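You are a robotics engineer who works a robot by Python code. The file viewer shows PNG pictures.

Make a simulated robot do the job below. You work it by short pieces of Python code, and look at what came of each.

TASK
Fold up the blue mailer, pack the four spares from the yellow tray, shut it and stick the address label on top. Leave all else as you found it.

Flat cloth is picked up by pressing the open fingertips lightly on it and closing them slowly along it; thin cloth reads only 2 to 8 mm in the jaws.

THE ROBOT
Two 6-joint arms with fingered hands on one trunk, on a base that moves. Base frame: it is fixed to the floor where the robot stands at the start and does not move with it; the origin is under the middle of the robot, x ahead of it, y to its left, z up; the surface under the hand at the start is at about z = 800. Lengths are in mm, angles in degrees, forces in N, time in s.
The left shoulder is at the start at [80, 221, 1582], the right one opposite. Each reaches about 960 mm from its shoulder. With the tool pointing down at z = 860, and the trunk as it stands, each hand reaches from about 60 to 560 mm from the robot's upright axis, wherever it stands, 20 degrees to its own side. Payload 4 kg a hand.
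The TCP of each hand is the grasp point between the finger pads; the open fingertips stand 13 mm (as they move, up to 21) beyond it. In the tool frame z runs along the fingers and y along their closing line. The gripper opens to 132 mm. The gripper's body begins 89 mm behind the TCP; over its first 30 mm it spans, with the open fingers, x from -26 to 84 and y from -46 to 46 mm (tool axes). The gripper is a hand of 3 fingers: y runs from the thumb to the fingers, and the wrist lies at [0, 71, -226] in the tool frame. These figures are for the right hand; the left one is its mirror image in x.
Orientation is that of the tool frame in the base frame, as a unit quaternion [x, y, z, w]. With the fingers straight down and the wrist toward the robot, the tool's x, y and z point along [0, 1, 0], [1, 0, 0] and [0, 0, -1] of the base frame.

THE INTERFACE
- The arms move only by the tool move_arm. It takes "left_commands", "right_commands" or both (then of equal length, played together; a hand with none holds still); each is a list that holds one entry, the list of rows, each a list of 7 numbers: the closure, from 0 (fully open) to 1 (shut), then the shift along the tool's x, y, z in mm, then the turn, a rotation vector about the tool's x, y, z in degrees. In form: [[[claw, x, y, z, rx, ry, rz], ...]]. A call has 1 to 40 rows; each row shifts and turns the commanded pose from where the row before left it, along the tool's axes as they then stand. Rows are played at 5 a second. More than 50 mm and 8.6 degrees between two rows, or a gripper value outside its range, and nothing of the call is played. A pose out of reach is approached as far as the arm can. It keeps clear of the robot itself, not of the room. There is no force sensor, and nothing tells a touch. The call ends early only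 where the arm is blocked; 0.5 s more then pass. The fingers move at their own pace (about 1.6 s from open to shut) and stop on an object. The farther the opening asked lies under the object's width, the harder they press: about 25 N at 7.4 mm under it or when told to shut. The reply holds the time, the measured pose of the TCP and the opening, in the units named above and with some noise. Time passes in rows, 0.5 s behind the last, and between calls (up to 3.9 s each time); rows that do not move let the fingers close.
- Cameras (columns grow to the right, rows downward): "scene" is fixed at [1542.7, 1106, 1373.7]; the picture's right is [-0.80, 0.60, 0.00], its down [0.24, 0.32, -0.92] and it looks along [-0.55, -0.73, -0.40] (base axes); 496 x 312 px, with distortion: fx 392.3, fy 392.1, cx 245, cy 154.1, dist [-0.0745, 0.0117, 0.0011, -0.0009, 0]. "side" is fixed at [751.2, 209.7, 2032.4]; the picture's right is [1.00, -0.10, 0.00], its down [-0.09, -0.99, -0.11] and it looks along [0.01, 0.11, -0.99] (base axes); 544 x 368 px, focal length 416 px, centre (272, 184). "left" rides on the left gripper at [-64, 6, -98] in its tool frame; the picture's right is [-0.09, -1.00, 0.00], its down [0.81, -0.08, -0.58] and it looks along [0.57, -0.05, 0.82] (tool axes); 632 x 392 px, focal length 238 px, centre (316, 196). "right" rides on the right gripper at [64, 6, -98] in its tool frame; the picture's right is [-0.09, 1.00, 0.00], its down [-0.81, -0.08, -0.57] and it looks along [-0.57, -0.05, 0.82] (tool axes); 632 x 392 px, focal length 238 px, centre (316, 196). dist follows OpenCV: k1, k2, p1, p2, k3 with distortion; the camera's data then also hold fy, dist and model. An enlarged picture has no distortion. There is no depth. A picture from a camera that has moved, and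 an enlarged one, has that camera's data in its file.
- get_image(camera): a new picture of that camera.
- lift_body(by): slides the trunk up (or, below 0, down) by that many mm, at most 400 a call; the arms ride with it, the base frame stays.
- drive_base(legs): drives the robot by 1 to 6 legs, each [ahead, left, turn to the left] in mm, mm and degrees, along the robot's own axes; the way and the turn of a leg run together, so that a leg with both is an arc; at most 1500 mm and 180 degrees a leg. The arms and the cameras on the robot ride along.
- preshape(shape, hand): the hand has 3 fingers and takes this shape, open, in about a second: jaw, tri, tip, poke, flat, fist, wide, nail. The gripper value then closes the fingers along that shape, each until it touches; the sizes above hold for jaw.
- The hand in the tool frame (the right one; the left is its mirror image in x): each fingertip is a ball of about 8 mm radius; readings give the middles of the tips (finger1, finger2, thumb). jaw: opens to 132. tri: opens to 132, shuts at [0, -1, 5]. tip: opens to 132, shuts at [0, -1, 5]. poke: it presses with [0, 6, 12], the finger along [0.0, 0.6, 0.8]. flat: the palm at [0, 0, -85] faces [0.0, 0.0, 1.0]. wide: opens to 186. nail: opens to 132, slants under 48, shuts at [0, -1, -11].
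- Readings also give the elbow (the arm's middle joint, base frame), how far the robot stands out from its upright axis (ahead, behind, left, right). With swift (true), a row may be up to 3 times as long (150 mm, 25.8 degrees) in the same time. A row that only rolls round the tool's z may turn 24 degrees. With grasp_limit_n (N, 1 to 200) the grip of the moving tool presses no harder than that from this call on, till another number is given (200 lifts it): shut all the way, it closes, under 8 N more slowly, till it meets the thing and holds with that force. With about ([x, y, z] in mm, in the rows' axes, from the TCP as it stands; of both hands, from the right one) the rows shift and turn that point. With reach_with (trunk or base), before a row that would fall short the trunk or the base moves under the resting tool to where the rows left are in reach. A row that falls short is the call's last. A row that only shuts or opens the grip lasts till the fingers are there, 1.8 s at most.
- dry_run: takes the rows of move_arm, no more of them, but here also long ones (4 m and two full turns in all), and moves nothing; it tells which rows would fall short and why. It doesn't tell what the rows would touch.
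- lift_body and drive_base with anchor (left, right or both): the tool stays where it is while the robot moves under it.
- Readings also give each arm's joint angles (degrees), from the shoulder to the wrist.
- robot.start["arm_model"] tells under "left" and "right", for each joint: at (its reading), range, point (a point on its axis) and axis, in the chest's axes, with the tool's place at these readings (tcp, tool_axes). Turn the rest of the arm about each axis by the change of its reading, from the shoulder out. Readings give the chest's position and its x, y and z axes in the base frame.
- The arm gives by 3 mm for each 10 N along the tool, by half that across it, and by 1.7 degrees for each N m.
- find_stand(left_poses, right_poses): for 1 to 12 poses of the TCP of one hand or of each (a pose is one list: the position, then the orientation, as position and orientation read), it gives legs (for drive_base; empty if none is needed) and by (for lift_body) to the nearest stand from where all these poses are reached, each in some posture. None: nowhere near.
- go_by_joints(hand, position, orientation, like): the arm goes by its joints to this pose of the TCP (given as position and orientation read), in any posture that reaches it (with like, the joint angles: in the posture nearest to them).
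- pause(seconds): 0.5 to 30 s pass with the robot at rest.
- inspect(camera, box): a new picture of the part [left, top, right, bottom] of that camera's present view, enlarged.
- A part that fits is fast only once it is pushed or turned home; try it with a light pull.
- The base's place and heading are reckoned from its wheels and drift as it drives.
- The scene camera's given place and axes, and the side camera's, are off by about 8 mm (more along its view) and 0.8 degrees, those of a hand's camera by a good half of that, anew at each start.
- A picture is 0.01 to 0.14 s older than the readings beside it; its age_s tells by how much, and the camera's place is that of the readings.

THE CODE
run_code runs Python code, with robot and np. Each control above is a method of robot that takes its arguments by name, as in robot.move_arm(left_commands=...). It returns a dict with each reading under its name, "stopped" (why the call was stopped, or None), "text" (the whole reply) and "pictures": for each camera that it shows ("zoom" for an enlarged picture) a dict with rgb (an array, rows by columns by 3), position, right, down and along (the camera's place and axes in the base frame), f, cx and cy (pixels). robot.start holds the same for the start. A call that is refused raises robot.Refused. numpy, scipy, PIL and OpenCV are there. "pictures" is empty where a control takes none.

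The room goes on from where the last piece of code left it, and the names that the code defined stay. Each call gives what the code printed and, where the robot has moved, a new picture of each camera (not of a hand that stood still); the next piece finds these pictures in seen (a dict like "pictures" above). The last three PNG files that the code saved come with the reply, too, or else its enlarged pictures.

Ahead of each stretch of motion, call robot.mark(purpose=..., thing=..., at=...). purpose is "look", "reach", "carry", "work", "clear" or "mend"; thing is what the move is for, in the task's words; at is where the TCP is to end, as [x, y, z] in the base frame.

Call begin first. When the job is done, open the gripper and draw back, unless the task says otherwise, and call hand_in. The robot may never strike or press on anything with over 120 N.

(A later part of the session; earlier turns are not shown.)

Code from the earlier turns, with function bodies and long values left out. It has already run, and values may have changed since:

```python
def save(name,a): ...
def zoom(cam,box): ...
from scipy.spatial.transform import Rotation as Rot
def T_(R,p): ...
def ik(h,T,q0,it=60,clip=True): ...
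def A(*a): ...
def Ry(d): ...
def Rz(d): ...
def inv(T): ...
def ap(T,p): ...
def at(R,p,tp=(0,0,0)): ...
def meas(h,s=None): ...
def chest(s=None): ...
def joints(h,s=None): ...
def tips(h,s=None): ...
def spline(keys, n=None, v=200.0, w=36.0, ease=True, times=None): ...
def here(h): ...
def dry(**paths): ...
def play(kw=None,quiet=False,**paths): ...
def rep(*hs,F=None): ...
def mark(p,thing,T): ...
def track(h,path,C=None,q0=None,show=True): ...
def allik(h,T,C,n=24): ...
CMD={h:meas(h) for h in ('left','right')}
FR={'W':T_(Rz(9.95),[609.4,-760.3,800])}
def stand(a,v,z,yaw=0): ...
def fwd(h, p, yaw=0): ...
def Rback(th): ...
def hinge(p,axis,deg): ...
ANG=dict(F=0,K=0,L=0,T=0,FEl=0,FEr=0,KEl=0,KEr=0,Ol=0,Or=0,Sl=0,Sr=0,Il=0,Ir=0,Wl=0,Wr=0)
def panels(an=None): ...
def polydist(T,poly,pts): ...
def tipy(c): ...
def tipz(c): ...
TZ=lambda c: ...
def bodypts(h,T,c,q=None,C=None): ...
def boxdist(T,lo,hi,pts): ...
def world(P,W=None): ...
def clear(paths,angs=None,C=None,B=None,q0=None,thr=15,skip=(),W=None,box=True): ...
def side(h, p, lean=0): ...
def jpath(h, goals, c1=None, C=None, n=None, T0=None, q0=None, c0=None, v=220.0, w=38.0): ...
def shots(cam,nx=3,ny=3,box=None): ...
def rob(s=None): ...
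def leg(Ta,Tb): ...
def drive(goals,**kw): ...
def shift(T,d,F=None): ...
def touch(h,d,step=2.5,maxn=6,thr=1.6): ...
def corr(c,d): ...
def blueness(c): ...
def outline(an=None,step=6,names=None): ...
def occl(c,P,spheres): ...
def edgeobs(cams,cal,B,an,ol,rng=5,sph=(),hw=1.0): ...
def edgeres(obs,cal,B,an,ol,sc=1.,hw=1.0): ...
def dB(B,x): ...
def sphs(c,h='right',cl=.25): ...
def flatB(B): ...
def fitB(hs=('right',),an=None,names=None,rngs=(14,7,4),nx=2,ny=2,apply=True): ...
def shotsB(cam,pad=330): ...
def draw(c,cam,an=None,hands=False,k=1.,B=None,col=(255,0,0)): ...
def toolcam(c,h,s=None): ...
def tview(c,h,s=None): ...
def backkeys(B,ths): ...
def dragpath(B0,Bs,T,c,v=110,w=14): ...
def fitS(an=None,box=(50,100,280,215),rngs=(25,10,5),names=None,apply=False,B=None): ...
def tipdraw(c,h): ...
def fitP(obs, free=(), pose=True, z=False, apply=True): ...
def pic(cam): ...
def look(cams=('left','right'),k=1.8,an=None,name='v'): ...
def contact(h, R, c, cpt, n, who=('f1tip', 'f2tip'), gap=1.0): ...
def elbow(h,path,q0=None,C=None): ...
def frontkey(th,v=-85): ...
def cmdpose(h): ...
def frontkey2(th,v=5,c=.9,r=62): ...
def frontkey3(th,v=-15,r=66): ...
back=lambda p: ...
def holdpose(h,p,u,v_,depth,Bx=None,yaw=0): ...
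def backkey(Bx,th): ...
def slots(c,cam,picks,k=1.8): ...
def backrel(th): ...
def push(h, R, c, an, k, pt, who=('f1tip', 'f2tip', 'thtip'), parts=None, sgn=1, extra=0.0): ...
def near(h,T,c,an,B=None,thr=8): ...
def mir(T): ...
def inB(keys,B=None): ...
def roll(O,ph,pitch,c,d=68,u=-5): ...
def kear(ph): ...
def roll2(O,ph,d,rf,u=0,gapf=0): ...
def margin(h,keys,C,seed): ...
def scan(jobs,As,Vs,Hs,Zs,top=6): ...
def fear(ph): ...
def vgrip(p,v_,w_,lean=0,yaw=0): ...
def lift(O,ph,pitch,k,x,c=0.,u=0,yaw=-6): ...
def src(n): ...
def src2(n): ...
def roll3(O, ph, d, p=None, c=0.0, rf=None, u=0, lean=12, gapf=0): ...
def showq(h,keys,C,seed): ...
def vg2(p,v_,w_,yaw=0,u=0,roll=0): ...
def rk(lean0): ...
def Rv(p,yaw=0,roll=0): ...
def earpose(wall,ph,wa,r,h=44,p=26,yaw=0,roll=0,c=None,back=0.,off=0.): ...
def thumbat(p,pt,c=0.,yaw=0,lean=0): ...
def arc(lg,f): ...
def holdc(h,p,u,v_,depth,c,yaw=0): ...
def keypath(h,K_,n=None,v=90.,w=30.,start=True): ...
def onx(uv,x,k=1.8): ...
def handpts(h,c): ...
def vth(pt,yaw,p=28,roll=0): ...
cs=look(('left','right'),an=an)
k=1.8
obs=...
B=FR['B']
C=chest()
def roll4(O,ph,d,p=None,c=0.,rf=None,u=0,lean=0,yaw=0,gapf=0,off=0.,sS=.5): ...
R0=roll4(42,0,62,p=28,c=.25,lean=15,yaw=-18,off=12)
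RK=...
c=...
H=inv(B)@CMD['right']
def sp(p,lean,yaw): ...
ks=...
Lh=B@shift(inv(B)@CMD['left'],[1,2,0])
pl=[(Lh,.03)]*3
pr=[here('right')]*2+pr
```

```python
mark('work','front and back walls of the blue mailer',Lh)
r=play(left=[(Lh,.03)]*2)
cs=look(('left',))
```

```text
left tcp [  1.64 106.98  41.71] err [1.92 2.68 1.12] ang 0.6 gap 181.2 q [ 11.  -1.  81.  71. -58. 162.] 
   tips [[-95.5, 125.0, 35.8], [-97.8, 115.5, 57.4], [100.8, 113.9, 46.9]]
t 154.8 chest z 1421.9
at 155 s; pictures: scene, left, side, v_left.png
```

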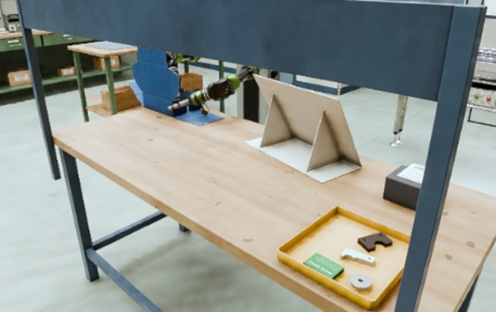

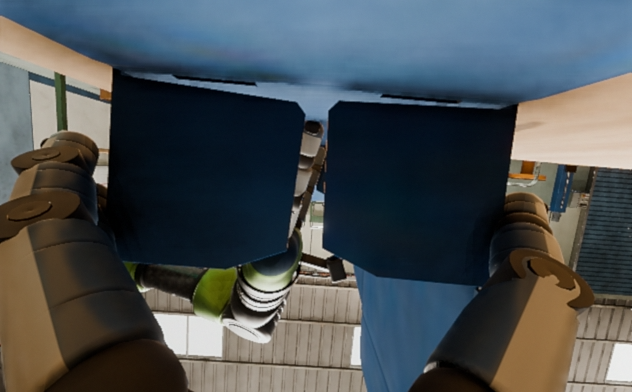

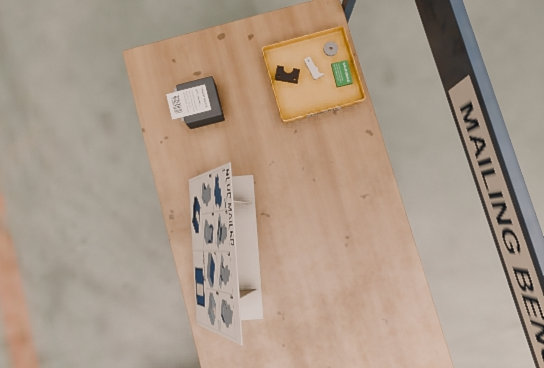

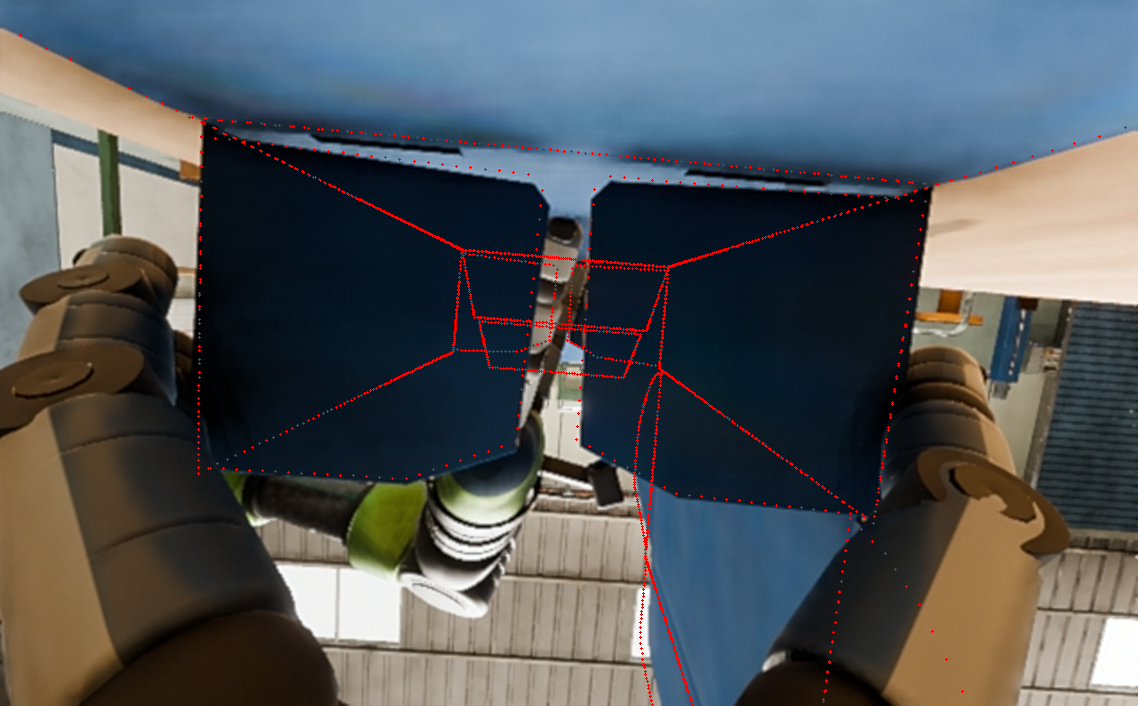

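```python
ks=[here('right'),(B@shift(H,[-4,4,40]),.12),(B@T_(sp(84,17,0),[-18,-50,114]),.3),(B@T_(sp(68,17,-6),[-18,-170,178]),.3),(B@T_(sp(46,16,-13),[-14,-295,134]),.28),(B@T_(sp(33,15,-17),[-12,-314,68]),.25),(B@R0[0],R0[1])]
pr=spline(ks,v=220,w=38)
q=clear(dict(right=pr),skip=('B','table'),thr=15)
mark('reach','right side wall of the blue mailer',pr[-1][0])
r=play(right=pr);rep('left')
cs=look(('left','right'))
```

```text
right n 14 max err 0.0 qmin [ -17.   -6.   53.   35. -110.   59.] qmax [ 47.  11. 120.  95. -73. 101.] end [  44.   11.   53.   95. -108.   59.] maxstep 16
  near: r fing-Ir 13@13; r tip-Ir 14@13
right tcp [  -7.7  -281.51   33.11] err [ 3.08 -0.09 -2.08] ang 0.1 gap 99.1 q [  44.   11.   53.   95. -109.   59.] 
   tips [[-2.9, -310.3, -17.5], [-23.6, -295.6, -21.6], [2.5, -252.3, 82.6]]
t 158.9 chest z 1422.2
left tcp [  1.43 104.27  38.91] err [ 1.71 -0.03 -1.68] ang 0.4 gap 179.5 q [ 10.  -1.  81.  71. -58. 162.] 
   tips [[-94.6, 123.3, 33.3], [-96.4, 112.1, 54.7], [100.8, 109.7, 43.3]]
t 158.9 chest z 1422.2
at 159 s; pictures: scene, right, side, v_left.png, v_right.png
```

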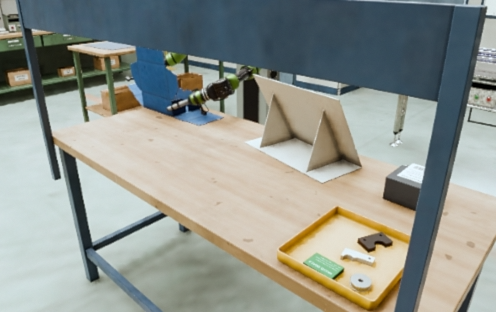

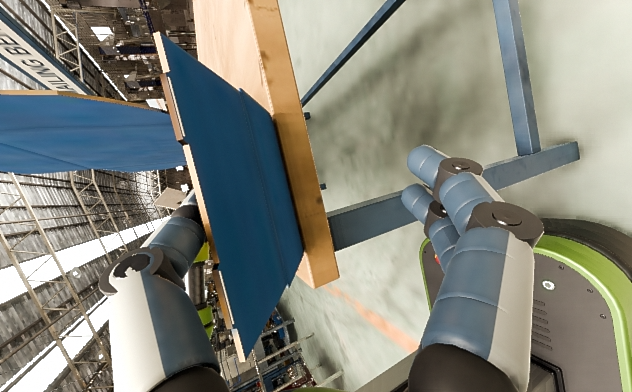

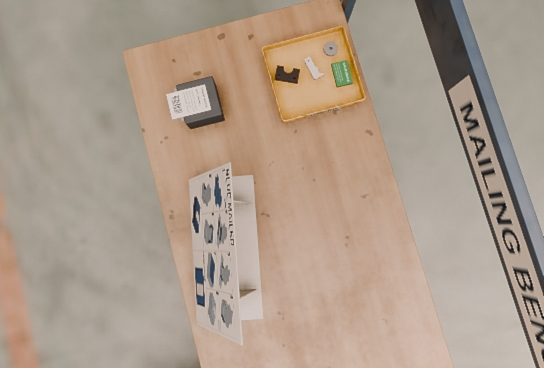

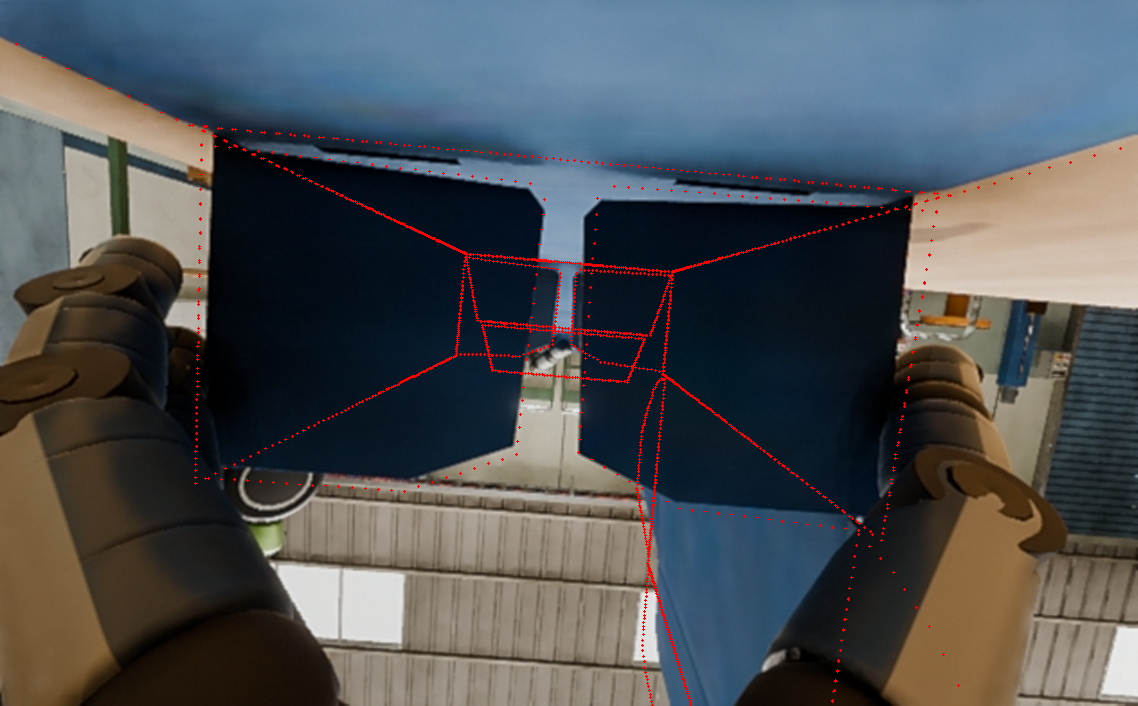

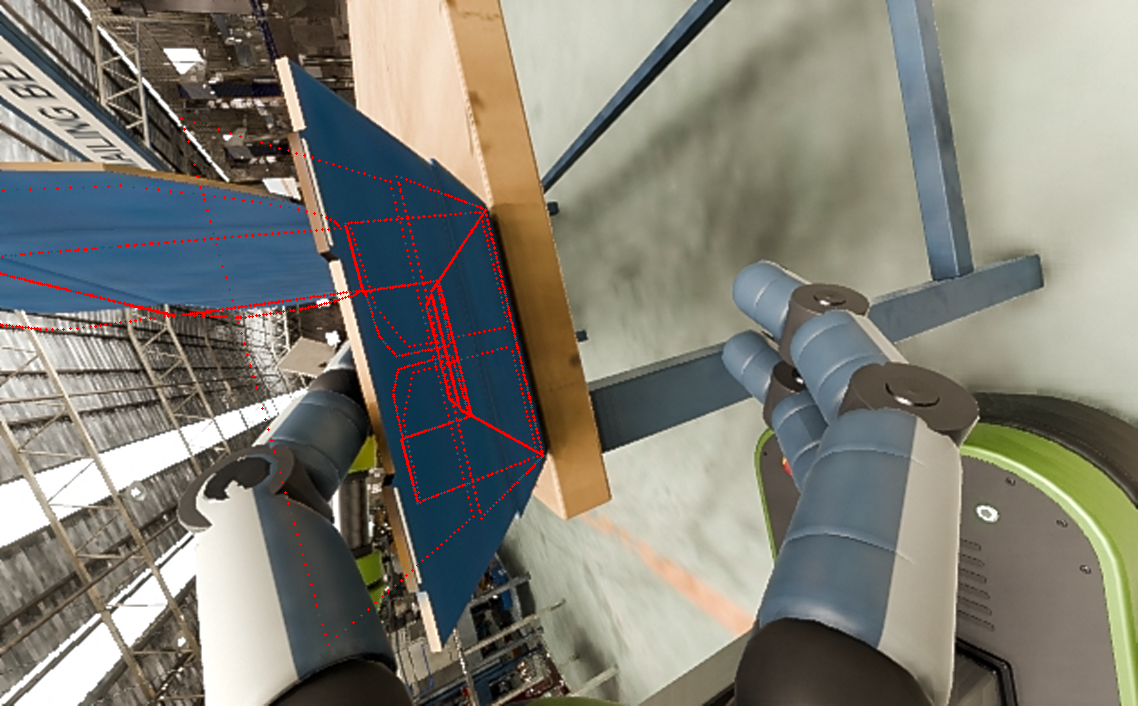

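```python
c=cs['left'];k=1.8;cr=cs['right']
obs=[(c,'left',A(529,189)/k,'FEl',(-85,195)),(c,'left',A(544,210)/k,'FEl',(-88,198.5)),(c,'left',A(514,444)/k,'FEl',(-146,198.5)),(c,'left',A(408,479)/k,'FEl',(-158.5,173)),
     (c,'left',A(599,199)/k,'KEl',(85,195)),(c,'left',A(584,217)/k,'KEl',(88,198.5)),(c,'left',A(578,452)/k,'KEl',(146,198.5)),(c,'left',A(672,501)/k,'KEl',(158.5,173)),
     (c,'left',A(214,135)/k,'B',(-83,123,1)),(c,'left',A(914,196)/k,'B',(83,123,1)),
     (cr,'right',A(288,57)/k,'Ir',(75.5,-295,-1)),(cr,'right',A(441,650)/k,'Ir',(-75.5,-295,-1)),(cr,'right',A(433,159)/k,'Or',(82.5,-208,-1)),(cr,'right',A(521,513)/k,'Or',(-82.5,-208,-1)),(cr,'right',A(487,208)/k,'Or',(82.5,-124.5,-1)),(cr,'right',A(543,455)/k,'Or',(-82.5,-124.5,-1))]
ANG.update(Or=25)
fitP(obs,free=('F','K','Or','Ir'));B=FR['B'];rep('right')
print(ap(panels()['Ir'][0],[0,-298,0]))
print(near('right',inv(B)@meas('right'),.25,{},thr=10))
print([ (inv(B)@T)[:3,3].round(0).tolist() for T,c in pr[7:]])
print([ ap(inv(B)@T,[0,-tipy(c)-1,4.5]).round(0).tolist() for T,c in pr[7:]])
```

```text
fitP d [-0.8 -5.4  0.4  0. ] {'F': 88.1, 'K': 87.6, 'Or': 30.0, 'Ir': 0.4} res [0.9 1.8 0.5 0.4 1.2 1.5 0.3 0.9 2.1 2.8 0.8 0.8 0.6 1.4 1.3 3.3]
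box in W [124.4  111.74   0.79] yaw 1.3
right tcp [  -9.03 -276.09   33.11] err [ 3.08 -0.12 -2.08] ang 0.1 gap 99.1 q [  44.   11.   53.   95. -109.   59.] 
   tips [[-4.5, -304.9, -17.5], [-25.1, -290.0, -21.6], [1.4, -247.0, 82.6]]
t 158.9 chest z 1422.2
[   0.   -274.47   87.24]
['Ir-thtip -0']
[[-18.0, -211.0, 172.0], [-17.0, -256.0, 157.0], [-16.0, -287.0, 137.0], [-14.0, -301.0, 108.0], [-14.0, -309.0, 70.0], [-13.0, -291.0, 45.0], [-12.0, -276.0, 35.0]]
[[-9.0, -161.0, 195.0], [-7.0, -209.0, 186.0], [-4.0, -244.0, 173.0], [-3.0, -263.0, 149.0], [-2.0, -275.0, 116.0], [-1.0, -260.0, 94.0], [-1.0, -247.0, 85.0]]
at 159 s; pictures: none, as the robot has not moved
```

```python
CMD['right']=cmdpose('right')
Rr=(inv(B)@CMD['right'])[:3,:3]
def thR(R,pt,c): return (B@at(R,pt,[0,-tipy(c)-1,4.5]),c)
R2=sp(30,15,-21)
ks=[here('right'),thR(Rr,(-2,-262,106),.25),thR(R2,(-4,-294,108),.25),thR(R2,(-4,-304,84),.25),thR(R2,(-4,-288,60),.25),thR(Rr,(-2,-262,58),.25)]
pr=spline(ks,v=90,w=30)
q=clear(dict(right=pr),dict(Or=33),skip=('B','table'),thr=15)
print([near('right',inv(B)@T,c,dict(Or=33),thr=15) for T,c in pr])
r=dry(right=pr)
```

```text
right n 10 max err 0.0 qmin [  44.   10.   39.   90. -111.   51.] qmax [  50.   17.   59.   96. -109.   65.] end [  46.   17.   39.   92. -110.   51.] maxstep 8
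  near: r fing-Ir -2@0; r tip-Ir -2@0
[['Ir-thtip -2'], ['Ir-thtip 4'], ['Ir-thtip 5'], [], [], [], [], [], [], ['Ir-th 14']]
DRY: every row is in reach
right fingertips at the last pose, as now bent (base frame): [[770.0, -936.0, 758.0], [748.0, -927.0, 755.0], [766.0, -879.0, 859.0]]
at 159 s; pictures: scene, side
```

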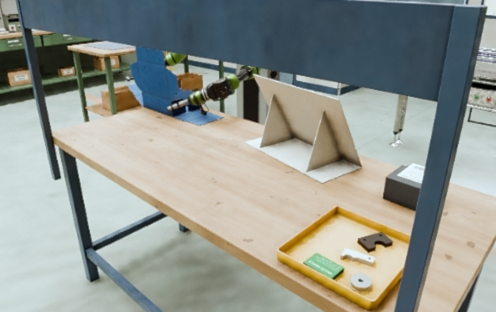

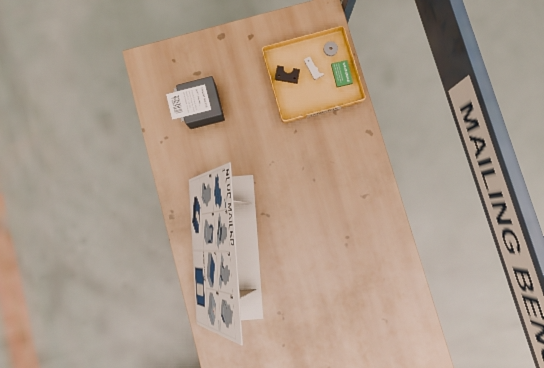

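```python
ks=[here('right'),thR(Rr,(-2,-258,108),.25),thR(R2,(-4,-294,114),.25),thR(R2,(-4,-306,86),.25),thR(R2,(-4,-290,60),.25),thR(Rr,(-2,-262,58),.25)]
pr=spline(ks,n=12)
mark('mend','right side wall of the blue mailer',pr[-1][0])
r=play(right=pr)
cs=look(('right',),an=dict(Or=31))
```

```text
right tcp [ -12.82 -291.14    7.51] err [ 0.18  0.18 -0.88] ang 0.3 gap 99.4 q [  46.   16.   40.   92. -111.   51.] 
   tips [[-8.4, -319.9, -43.1], [-28.8, -305.0, -47.2], [-2.4, -262.1, 57.0]]
t 161.8 chest z 1422.2
at 162 s; pictures: scene, right, side, v_right.png
```

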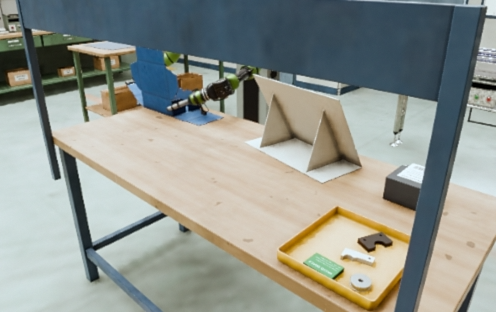

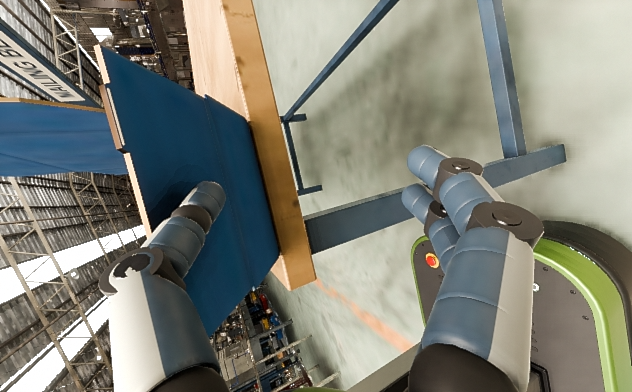

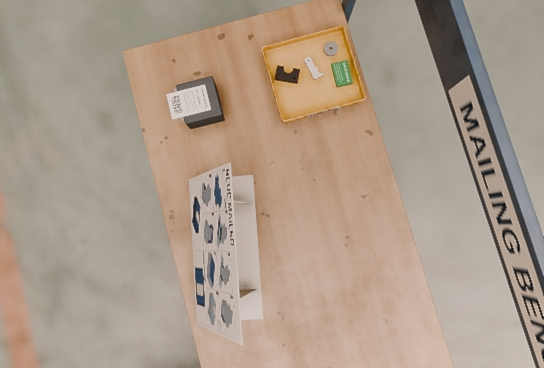

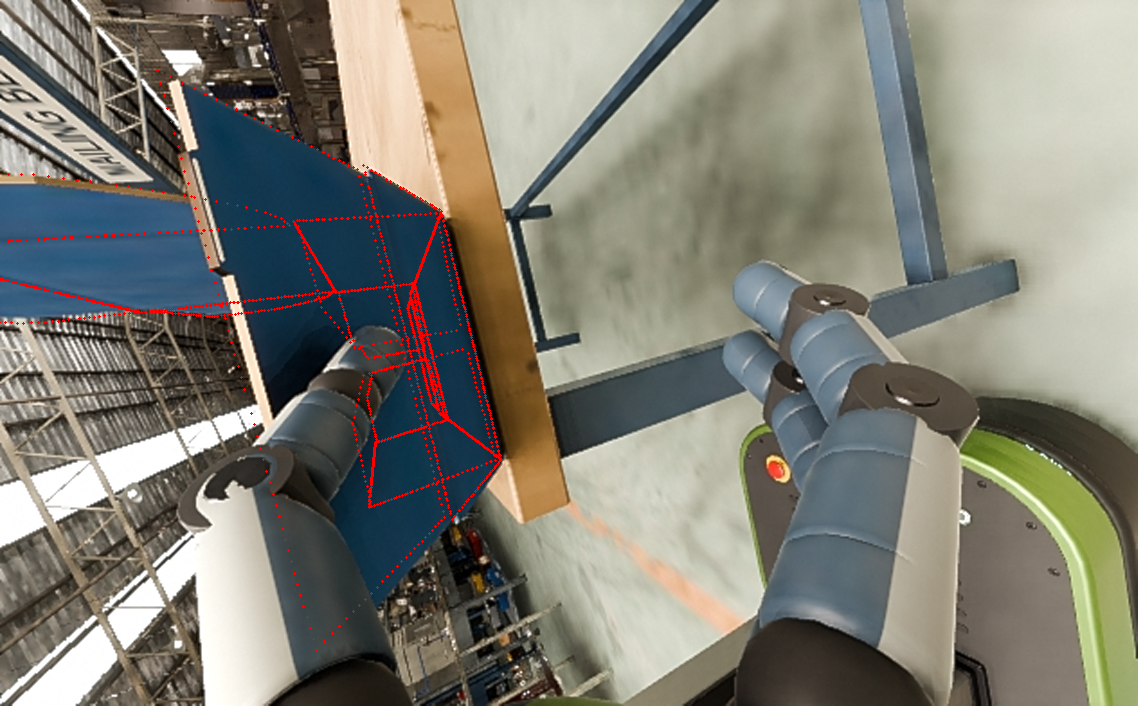

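```python
B=FR['B'];CMD['right']=cmdpose('right')
RK=[roll4(33,0,60,p=28,c=.25,lean=15,yaw=-18),roll4(45,3,60,p=28,c=.25,lean=15,yaw=-17),roll4(56,15,61,p=30,c=.25,lean=15,yaw=-13),roll4(66,30,62,p=34,c=.25,lean=15,yaw=-9),roll4(78,48,63,p=43,c=.28,lean=14,yaw=-4),
    roll4(87,68,64,rf=62,lean=12,gapf=3),roll4(90,86,64,rf=61,lean=12,gapf=0)]
for T,c,an in RK: print(T[:3,3].round(0),round(c,2),near('right',T,c,an,thr=6),ap(T,A([0,-tipy(c)-1,4.5],[0,tipy(c),4.5])).round(0).tolist())
p1,an1=keypath('right',RK,v=85,w=26)
print(len(p1))
q=clear(dict(right=p1,left=[here('left')]),an1,skip=('B','FEl','KEl','F','K','Il','Ol','Sl'))
r=dry(right=p1)
```

```text
[ -11. -285.   23.] 0.25 ['Ir-th -2'] [[0.0, -255.0, 73.0], [-17.0, -307.0, -30.0]]
[ -10. -265.   51.] 0.25 ['Ir-thtip 2'] [[0.0, -235.0, 101.0], [-16.0, -288.0, -1.0]]
[  -9. -235.   80.] 0.25 ['Ir-thtip 2'] [[0.0, -203.0, 129.0], [-13.0, -260.0, 28.0]]
[  -7. -199.   99.] 0.25 ['Ir-thtip 1'] [[0.0, -163.0, 145.0], [-10.0, -227.0, 49.0]]
[  -4. -153.  106.] 0.28 ['Ir-thtip 1'] [[0.0, -112.0, 145.0], [-5.0, -188.0, 63.0]]
[  -1. -109.   96.] 0.42 ['Or-f2tip 1', 'Ir-thtip 1'] [[-0.0, -72.0, 125.0], [0.0, -140.0, 61.0]]
[ -1. -98.  86.] 0.47 ['FEr-f2tip 1', 'KEr-f1tip 3', 'Or-f2tip -1', 'Ir-thtip 1'] [[-0.0, -57.0, 103.0], [0.0, -134.0, 61.0]]
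19
right n 19 max err 0.0 qmin [  10.   -1.   42.   70. -110.   52.] qmax [ 45.  16.  97.  97. -93.  84.] end [ 10.  -1.  97.  70. -93.  84.] maxstep 6
left n 19 max err 0.0 qmin [ 11.  -1.  80.  72. -58. 161.] qmax [ 11.  -1.  80.  72. -58. 161.] end [ 11.  -1.  80.  72. -58. 161.] maxstep 0
  near: l cam-table 12@0; r fing-FEr 5@17; r tip-FEr 1@17; r fing-Ir -2@1; r tip-Ir 1@18; r fing-KEr 8@17; r tip-KEr 3@17; r fing-Or 3@17; r tip-Or -2@16; r fing-Sr 13@17; r tip-Sr 13@17
DRY: every row is in reach
right fingertips at the last pose, as now bent (base frame): [[757.0, -762.0, 857.0], [734.0, -764.0, 852.0], [726.0, -664.0, 911.0]]
at 162 s; pictures: scene, side
```

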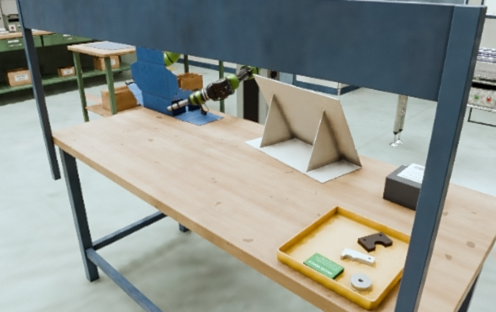

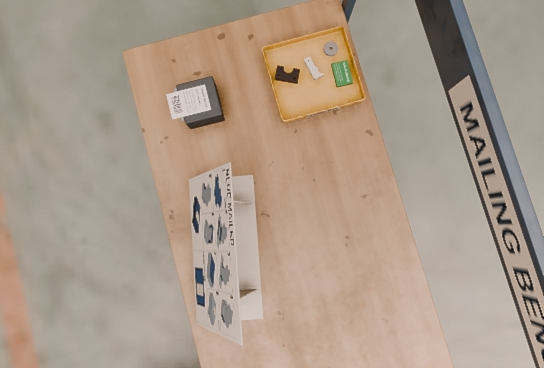

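```python
pa,_=keypath('right',RK[:4],v=85,w=26)
mark('work','right side wall of the blue mailer',pa[-1][0])
r=play(right=pa);rep('left')
an=RK[3][2]
cs=look(('left','right'),an=an)
c=zoom('scene',[100,40,230,132]); save('z.png',draw(c,'scene',an=an,k=2.0))
```

```text
right tcp [  -6.68 -198.88   98.51] err [ 0.15 -0.03 -0.37] ang 0.2 gap 98.7 q [  34.    2.   80.   95. -105.   75.] 
   tips [[1.9, -231.6, 50.9], [-21.0, -220.9, 46.0], [-1.1, -163.9, 144.3]]
t 164.3 chest z 1422.2
left tcp [  2.96 109.83  38.81] err [ 1.65  0.18 -1.78] ang 0.3 gap 179.1 q [ 10.  -1.  81.  71. -58. 162.] 
   tips [[-92.9, 130.0, 33.3], [-94.7, 118.9, 54.7], [102.4, 114.1, 43.1]]
t 164.3 chest z 1422.2
at 164 s; pictures: scene, right, side, v_left.png, v_right.png, z.png
```

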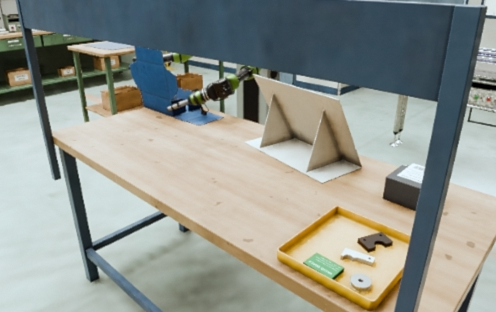

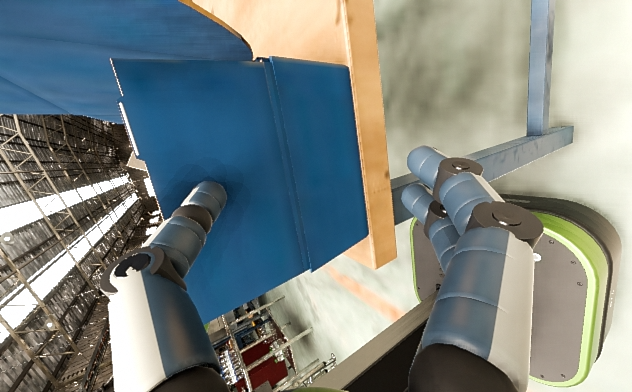

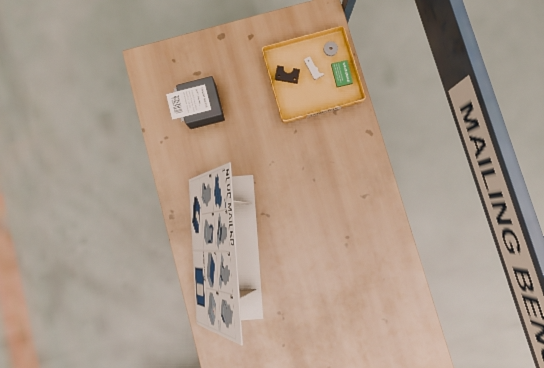

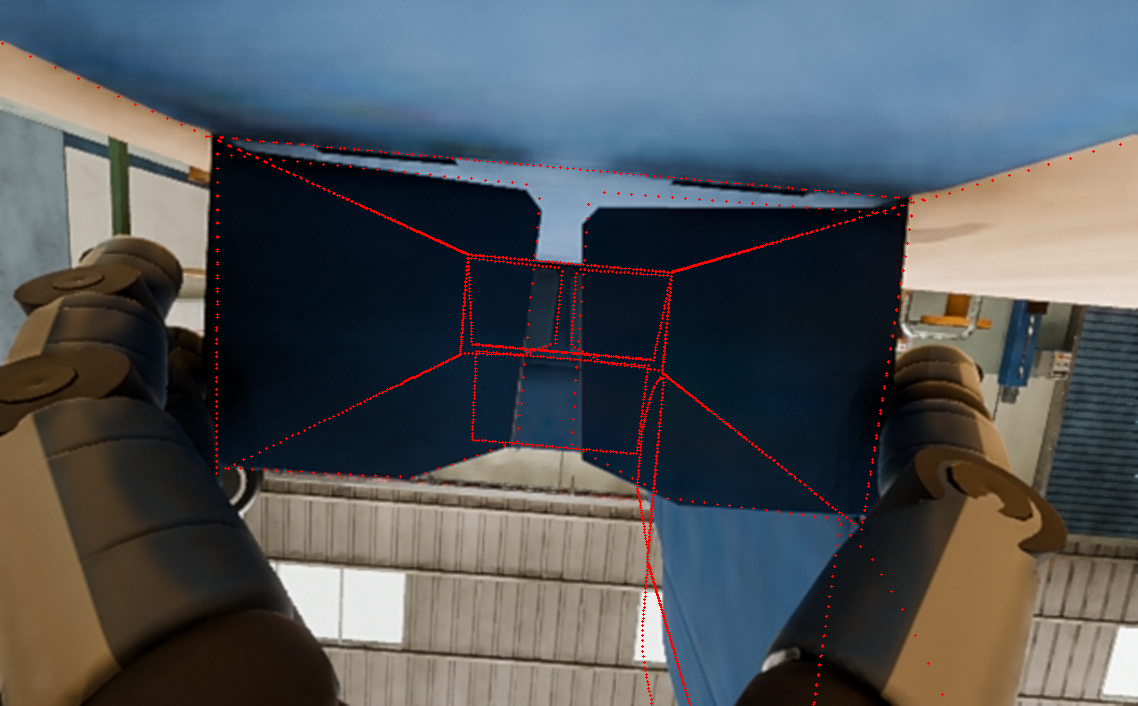

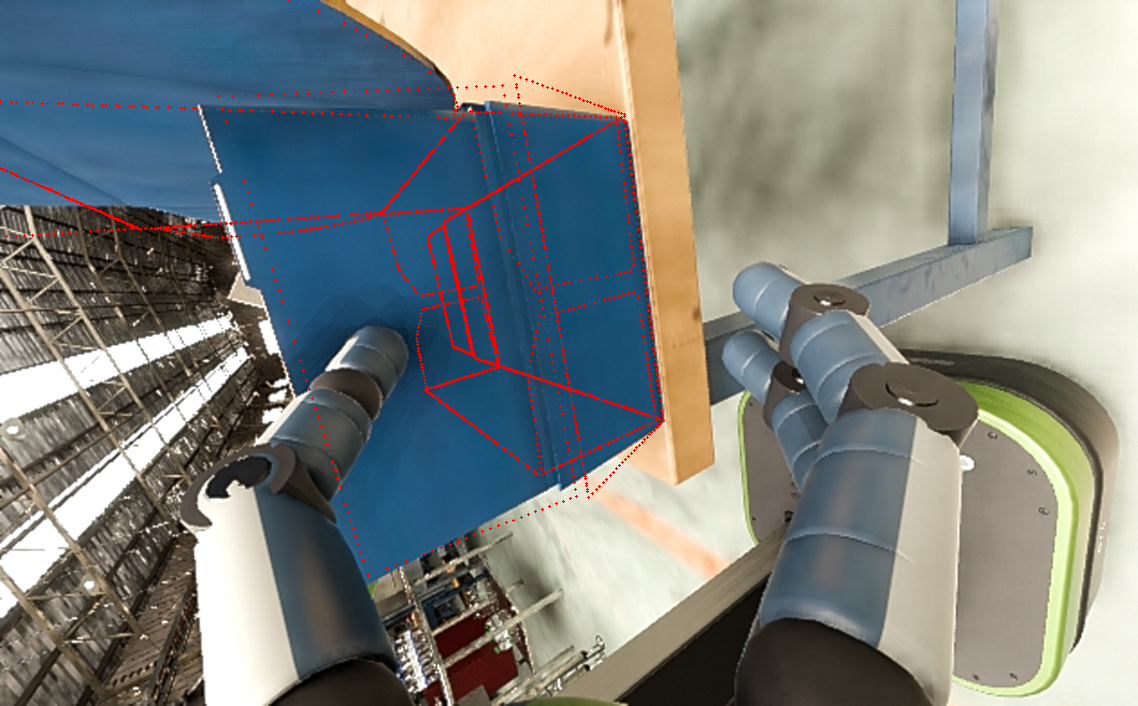

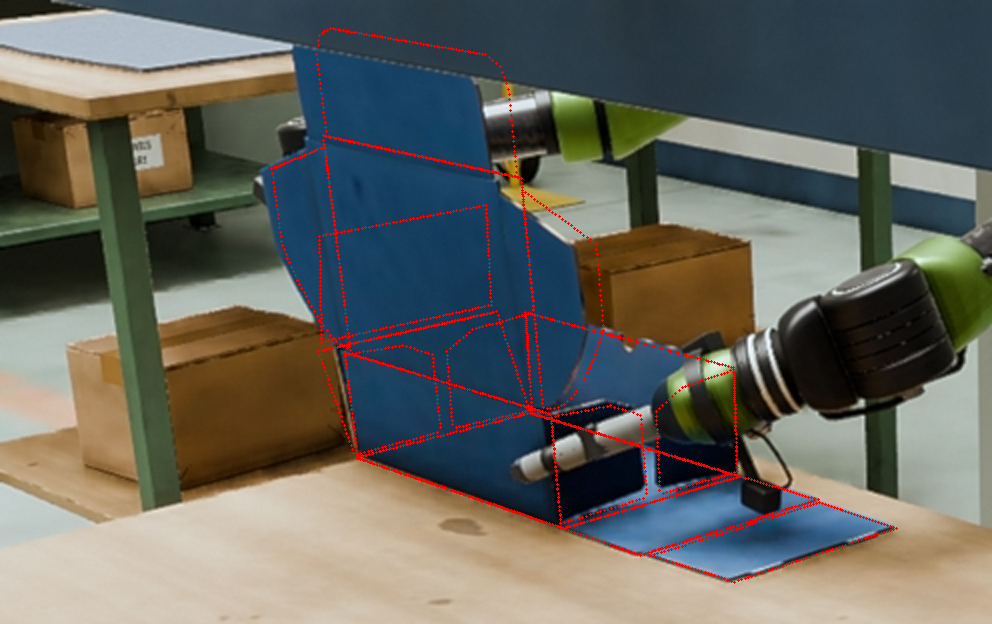

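```python
c=cs['left'];cr=cs['right']
def earobs(c,F4,K4,cor=None):
    o=[(c,'left',A(*p)/1.8,'FEl',q) for p,q in zip(F4,[(-85,195),(-88,198.5),(-146,198.5),(-158.5,173)])]+[(c,'left',A(*p)/1.8,'KEl',q) for p,q in zip(K4,[(85,195),(88,198.5),(146,198.5),(158.5,173)])]
    return o
obs=earobs(c,[(527,191),(541,211),(510,447),(405,479)],[(598,208),(582,224),(582,459),(677,504)])
obs+=[(cr,'right',A(200,105)/k,'Ir',(75.5,-295,-1)),(cr,'right',A(490,102)/k,'Or',(82.5,-208,-1)),(cr,'right',A(561,490)/k,'Or',(-82.5,-208,-1)),(cr,'right',A(626,118)/k,'Or',(82.5,-124.5,-1)),(cr,'right',A(662,421)/k,'Or',(-82.5,-124.5,-1))]
ANG.update(Or=76,Sr=3,Ir=3)
fitP(obs,free=('F','K','Or','Ir'));B=FR['B'];rep()
pan=panels();print('thumb on I',ap(inv(B@pan['Ir'][0]),tips('right')[2]))
```

```text
fitP d [-1.   0.3 -0.3  0. ] {'F': 87.8, 'K': 86.3, 'Or': 77.6, 'Ir': 5.5} res [0.9 1.5 0.2 0.7 1.1 1.6 0.2 1.1 0.9 1.8 1.  0.2 1.8]
box in W [123.41 112.05   0.79] yaw 1.0
left tcp [  3.44 109.52  38.81] err [ 1.65  0.19 -1.78] ang 0.3 gap 179.1 q [ 10.  -1.  81.  71. -58. 162.] 
   tips [[-92.5, 129.2, 33.3], [-94.3, 118.1, 54.7], [102.8, 114.3, 43.1]]
right tcp [  -4.78 -199.23   98.51] err [ 0.15 -0.03 -0.37] ang 0.2 gap 98.7 q [  34.    2.   80.   95. -105.   75.] 
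   tips [[3.9, -231.9, 50.9], [-18.9, -221.3, 46.0], [0.7, -164.2, 144.3]]
t 164.3 chest z 1422.2
thumb on I [   0.68 -272.16  -16.93]
at 164 s; pictures: none, as the robot has not moved
```

```python
RK=[roll4(87,20,59,p=40,c=.25,lean=14,yaw=-5),roll4(90,45,60,p=50,c=.33,lean=13,yaw=-2),roll4(90,70,61,rf=62,lean=12,gapf=2),roll4(90,90,61,rf=61,lean=12,gapf=-1)]
for T,c,an in RK: print(T[:3,3].round(0),round(c,2),near('right',T,c,an,thr=6),ap(T,A([0,-tipy(c)-1,4.5],[0,tipy(c),4.5])).round(0).tolist())
pa,ana=keypath('right',RK,v=70,w=24)
print(len(pa))
mark('work','right inner wall of the blue mailer',pa[-1][0])
r=play(right=pa);rep('left')
an=RK[-1][2]
cs=look(('left','right'),an=an)
```

```text
[  -5. -161.  107.] 0.25 ['Ir-thtip 1'] [[0.0, -121.0, 149.0], [-6.0, -195.0, 60.0]]
[  -3. -131.  108.] 0.33 ['Ir-thtip 1'] [[0.0, -87.0, 139.0], [-3.0, -168.0, 71.0]]
[  -1. -104.   94.] 0.45 ['FEr-f2tip 3', 'KEr-f1tip 6', 'Or-f2tip 0', 'Ir-thtip 1'] [[-0.0, -67.0, 119.0], [0.0, -136.0, 62.0]]
[ -1. -98.  83.] 0.5 ['FEr-f2tip 0', 'KEr-f1tip 2', 'Or-f2tip -2', 'Ir-thtip 1'] [[0.0, -59.0, 98.0], [-0.0, -133.0, 61.0]]
12
right tcp [ -1.62 -99.62  85.51] err [-0.69 -1.61  2.06] ang 0.2 gap 65.4 q [ 10.  -1.  99.  68. -94.  85.] 
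   tips [[12.0, -133.3, 65.7], [-12.6, -133.7, 59.8], [-1.0, -59.8, 101.0]]
t 167.1 chest z 1420.6
left tcp [  2.65 110.18  40.41] err [ 0.86  0.85 -0.18] ang 0.3 gap 178.7 q [ 11.  -1.  81.  71. -58. 162.] 
   tips [[-93.3, 129.9, 34.9], [-95.2, 118.8, 56.3], [102.0, 114.9, 44.7]]
t 167.1 chest z 1420.6
at 167 s; pictures: scene, right, side, v_left.png, v_right.png
```

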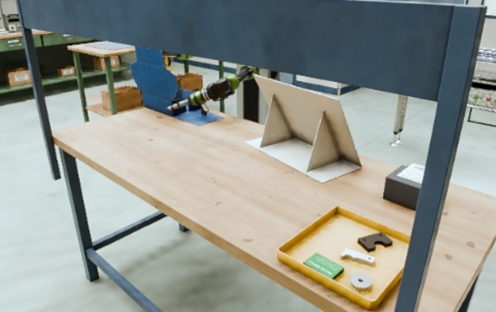

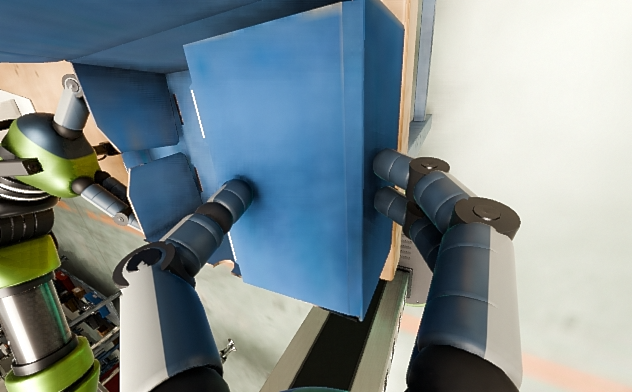

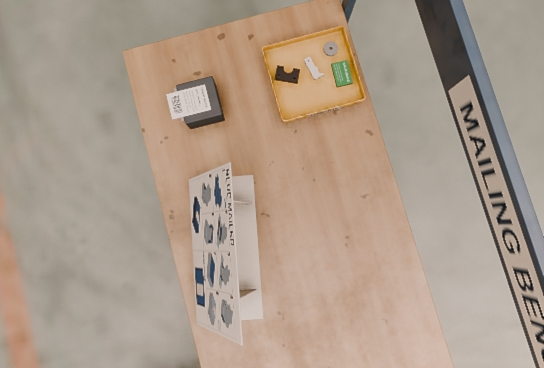

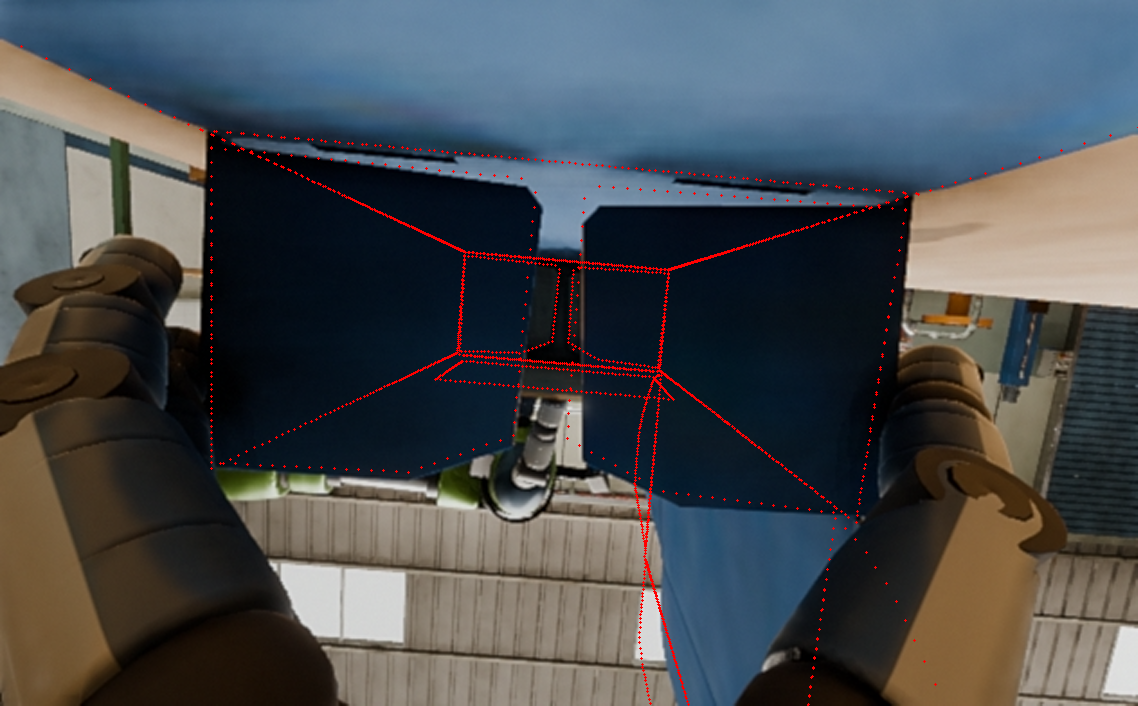

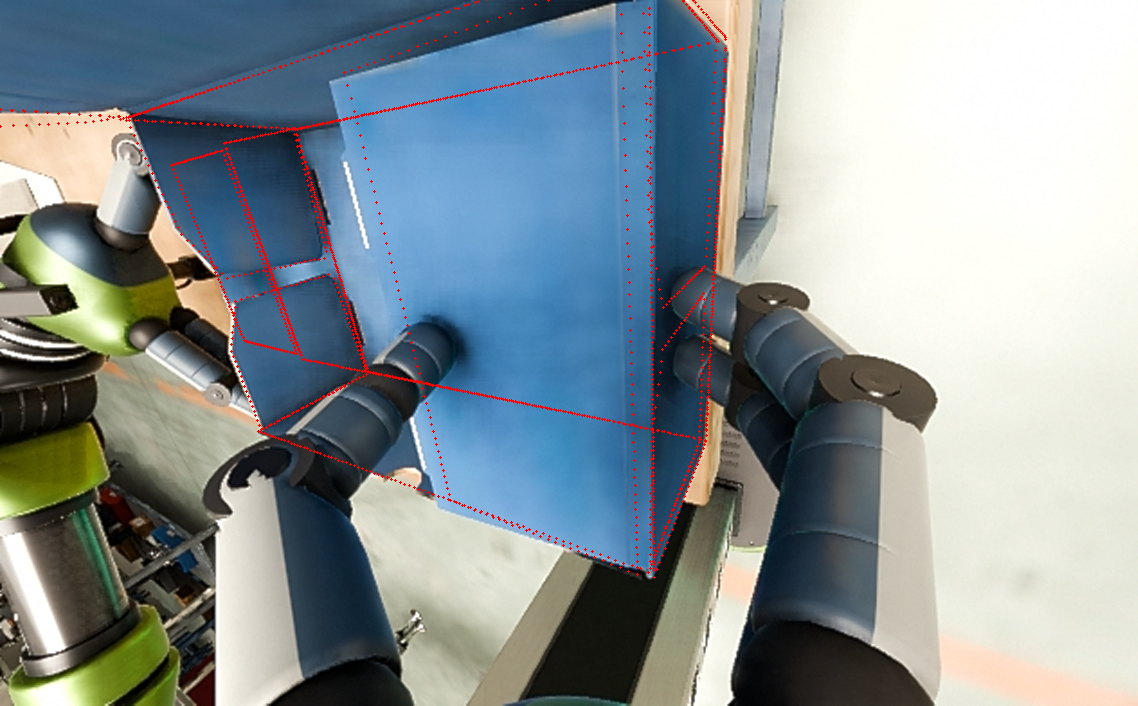

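```python
def rl(ph,d,rf,gapf=-1,lean=12,O=90,off=0.): return roll4(O,ph,d,rf=rf,lean=lean,gapf=gapf,sS=min(1,84/ph),off=off)
RK=[rl(108,60,58),rl(130,59,50),rl(152,58,40)]
for T,c,an in RK: print(T[:3,3].round(0),round(c,2),near('right',T,c,an,thr=6),ap(T,A([0,-tipy(c)-1,4.5],[0,tipy(c),4.5])).round(0).tolist())
pa,ana=keypath('right',RK,v=45,w=22)
print(len(pa))
r=play(right=pa);rep('left')
an=dict(RK[-1][2]);an.update(K=86,F=87)
cs=look(('left','right'),an=an)
```

```text
[ -1. -97.  71.] 0.55 ['FEr-f2tip 1', 'KEr-f1tip 2', 'Or-f2tip -2', 'Ir-thtip 1'] [[0.0, -58.0, 76.0], [-0.0, -133.0, 58.0]]
[  -1. -100.   56.] 0.62 ['FEr-f2tip 1', 'KEr-f1tip 1', 'Or-f2tip -1', 'Ir-thtip 1'] [[0.0, -66.0, 54.0], [0.0, -133.0, 50.0]]
[  -1. -107.   43.] 0.74 ['FEr-f2tip 1', 'KEr-f1tip 1', 'Or-f1tip -1', 'Ir-thtip 1'] [[0.0, -82.0, 38.0], [0.0, -133.0, 40.0]]
9
right tcp [  -1.46 -106.68   46.01] err [-0.52  0.63  2.73] ang 0.2 gap 40.9 q [ -4.  -2. 103.  37. -87.  92.] 
   tips [[12.1, -133.3, 45.3], [-12.2, -134.2, 39.6], [-0.3, -79.4, 42.3]]
t 169.4 chest z 1420.6
left tcp [  2.71 109.96  40.41] err [ 0.92  0.63 -0.18] ang 0.3 gap 178.7 q [ 10.  -1.  81.  71. -58. 162.] 
   tips [[-93.2, 129.7, 34.9], [-95.1, 118.5, 56.3], [102.1, 114.7, 44.7]]
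t 169.4 chest z 1420.6
at 170 s; pictures: scene, right, side, v_left.png, v_right.png
```

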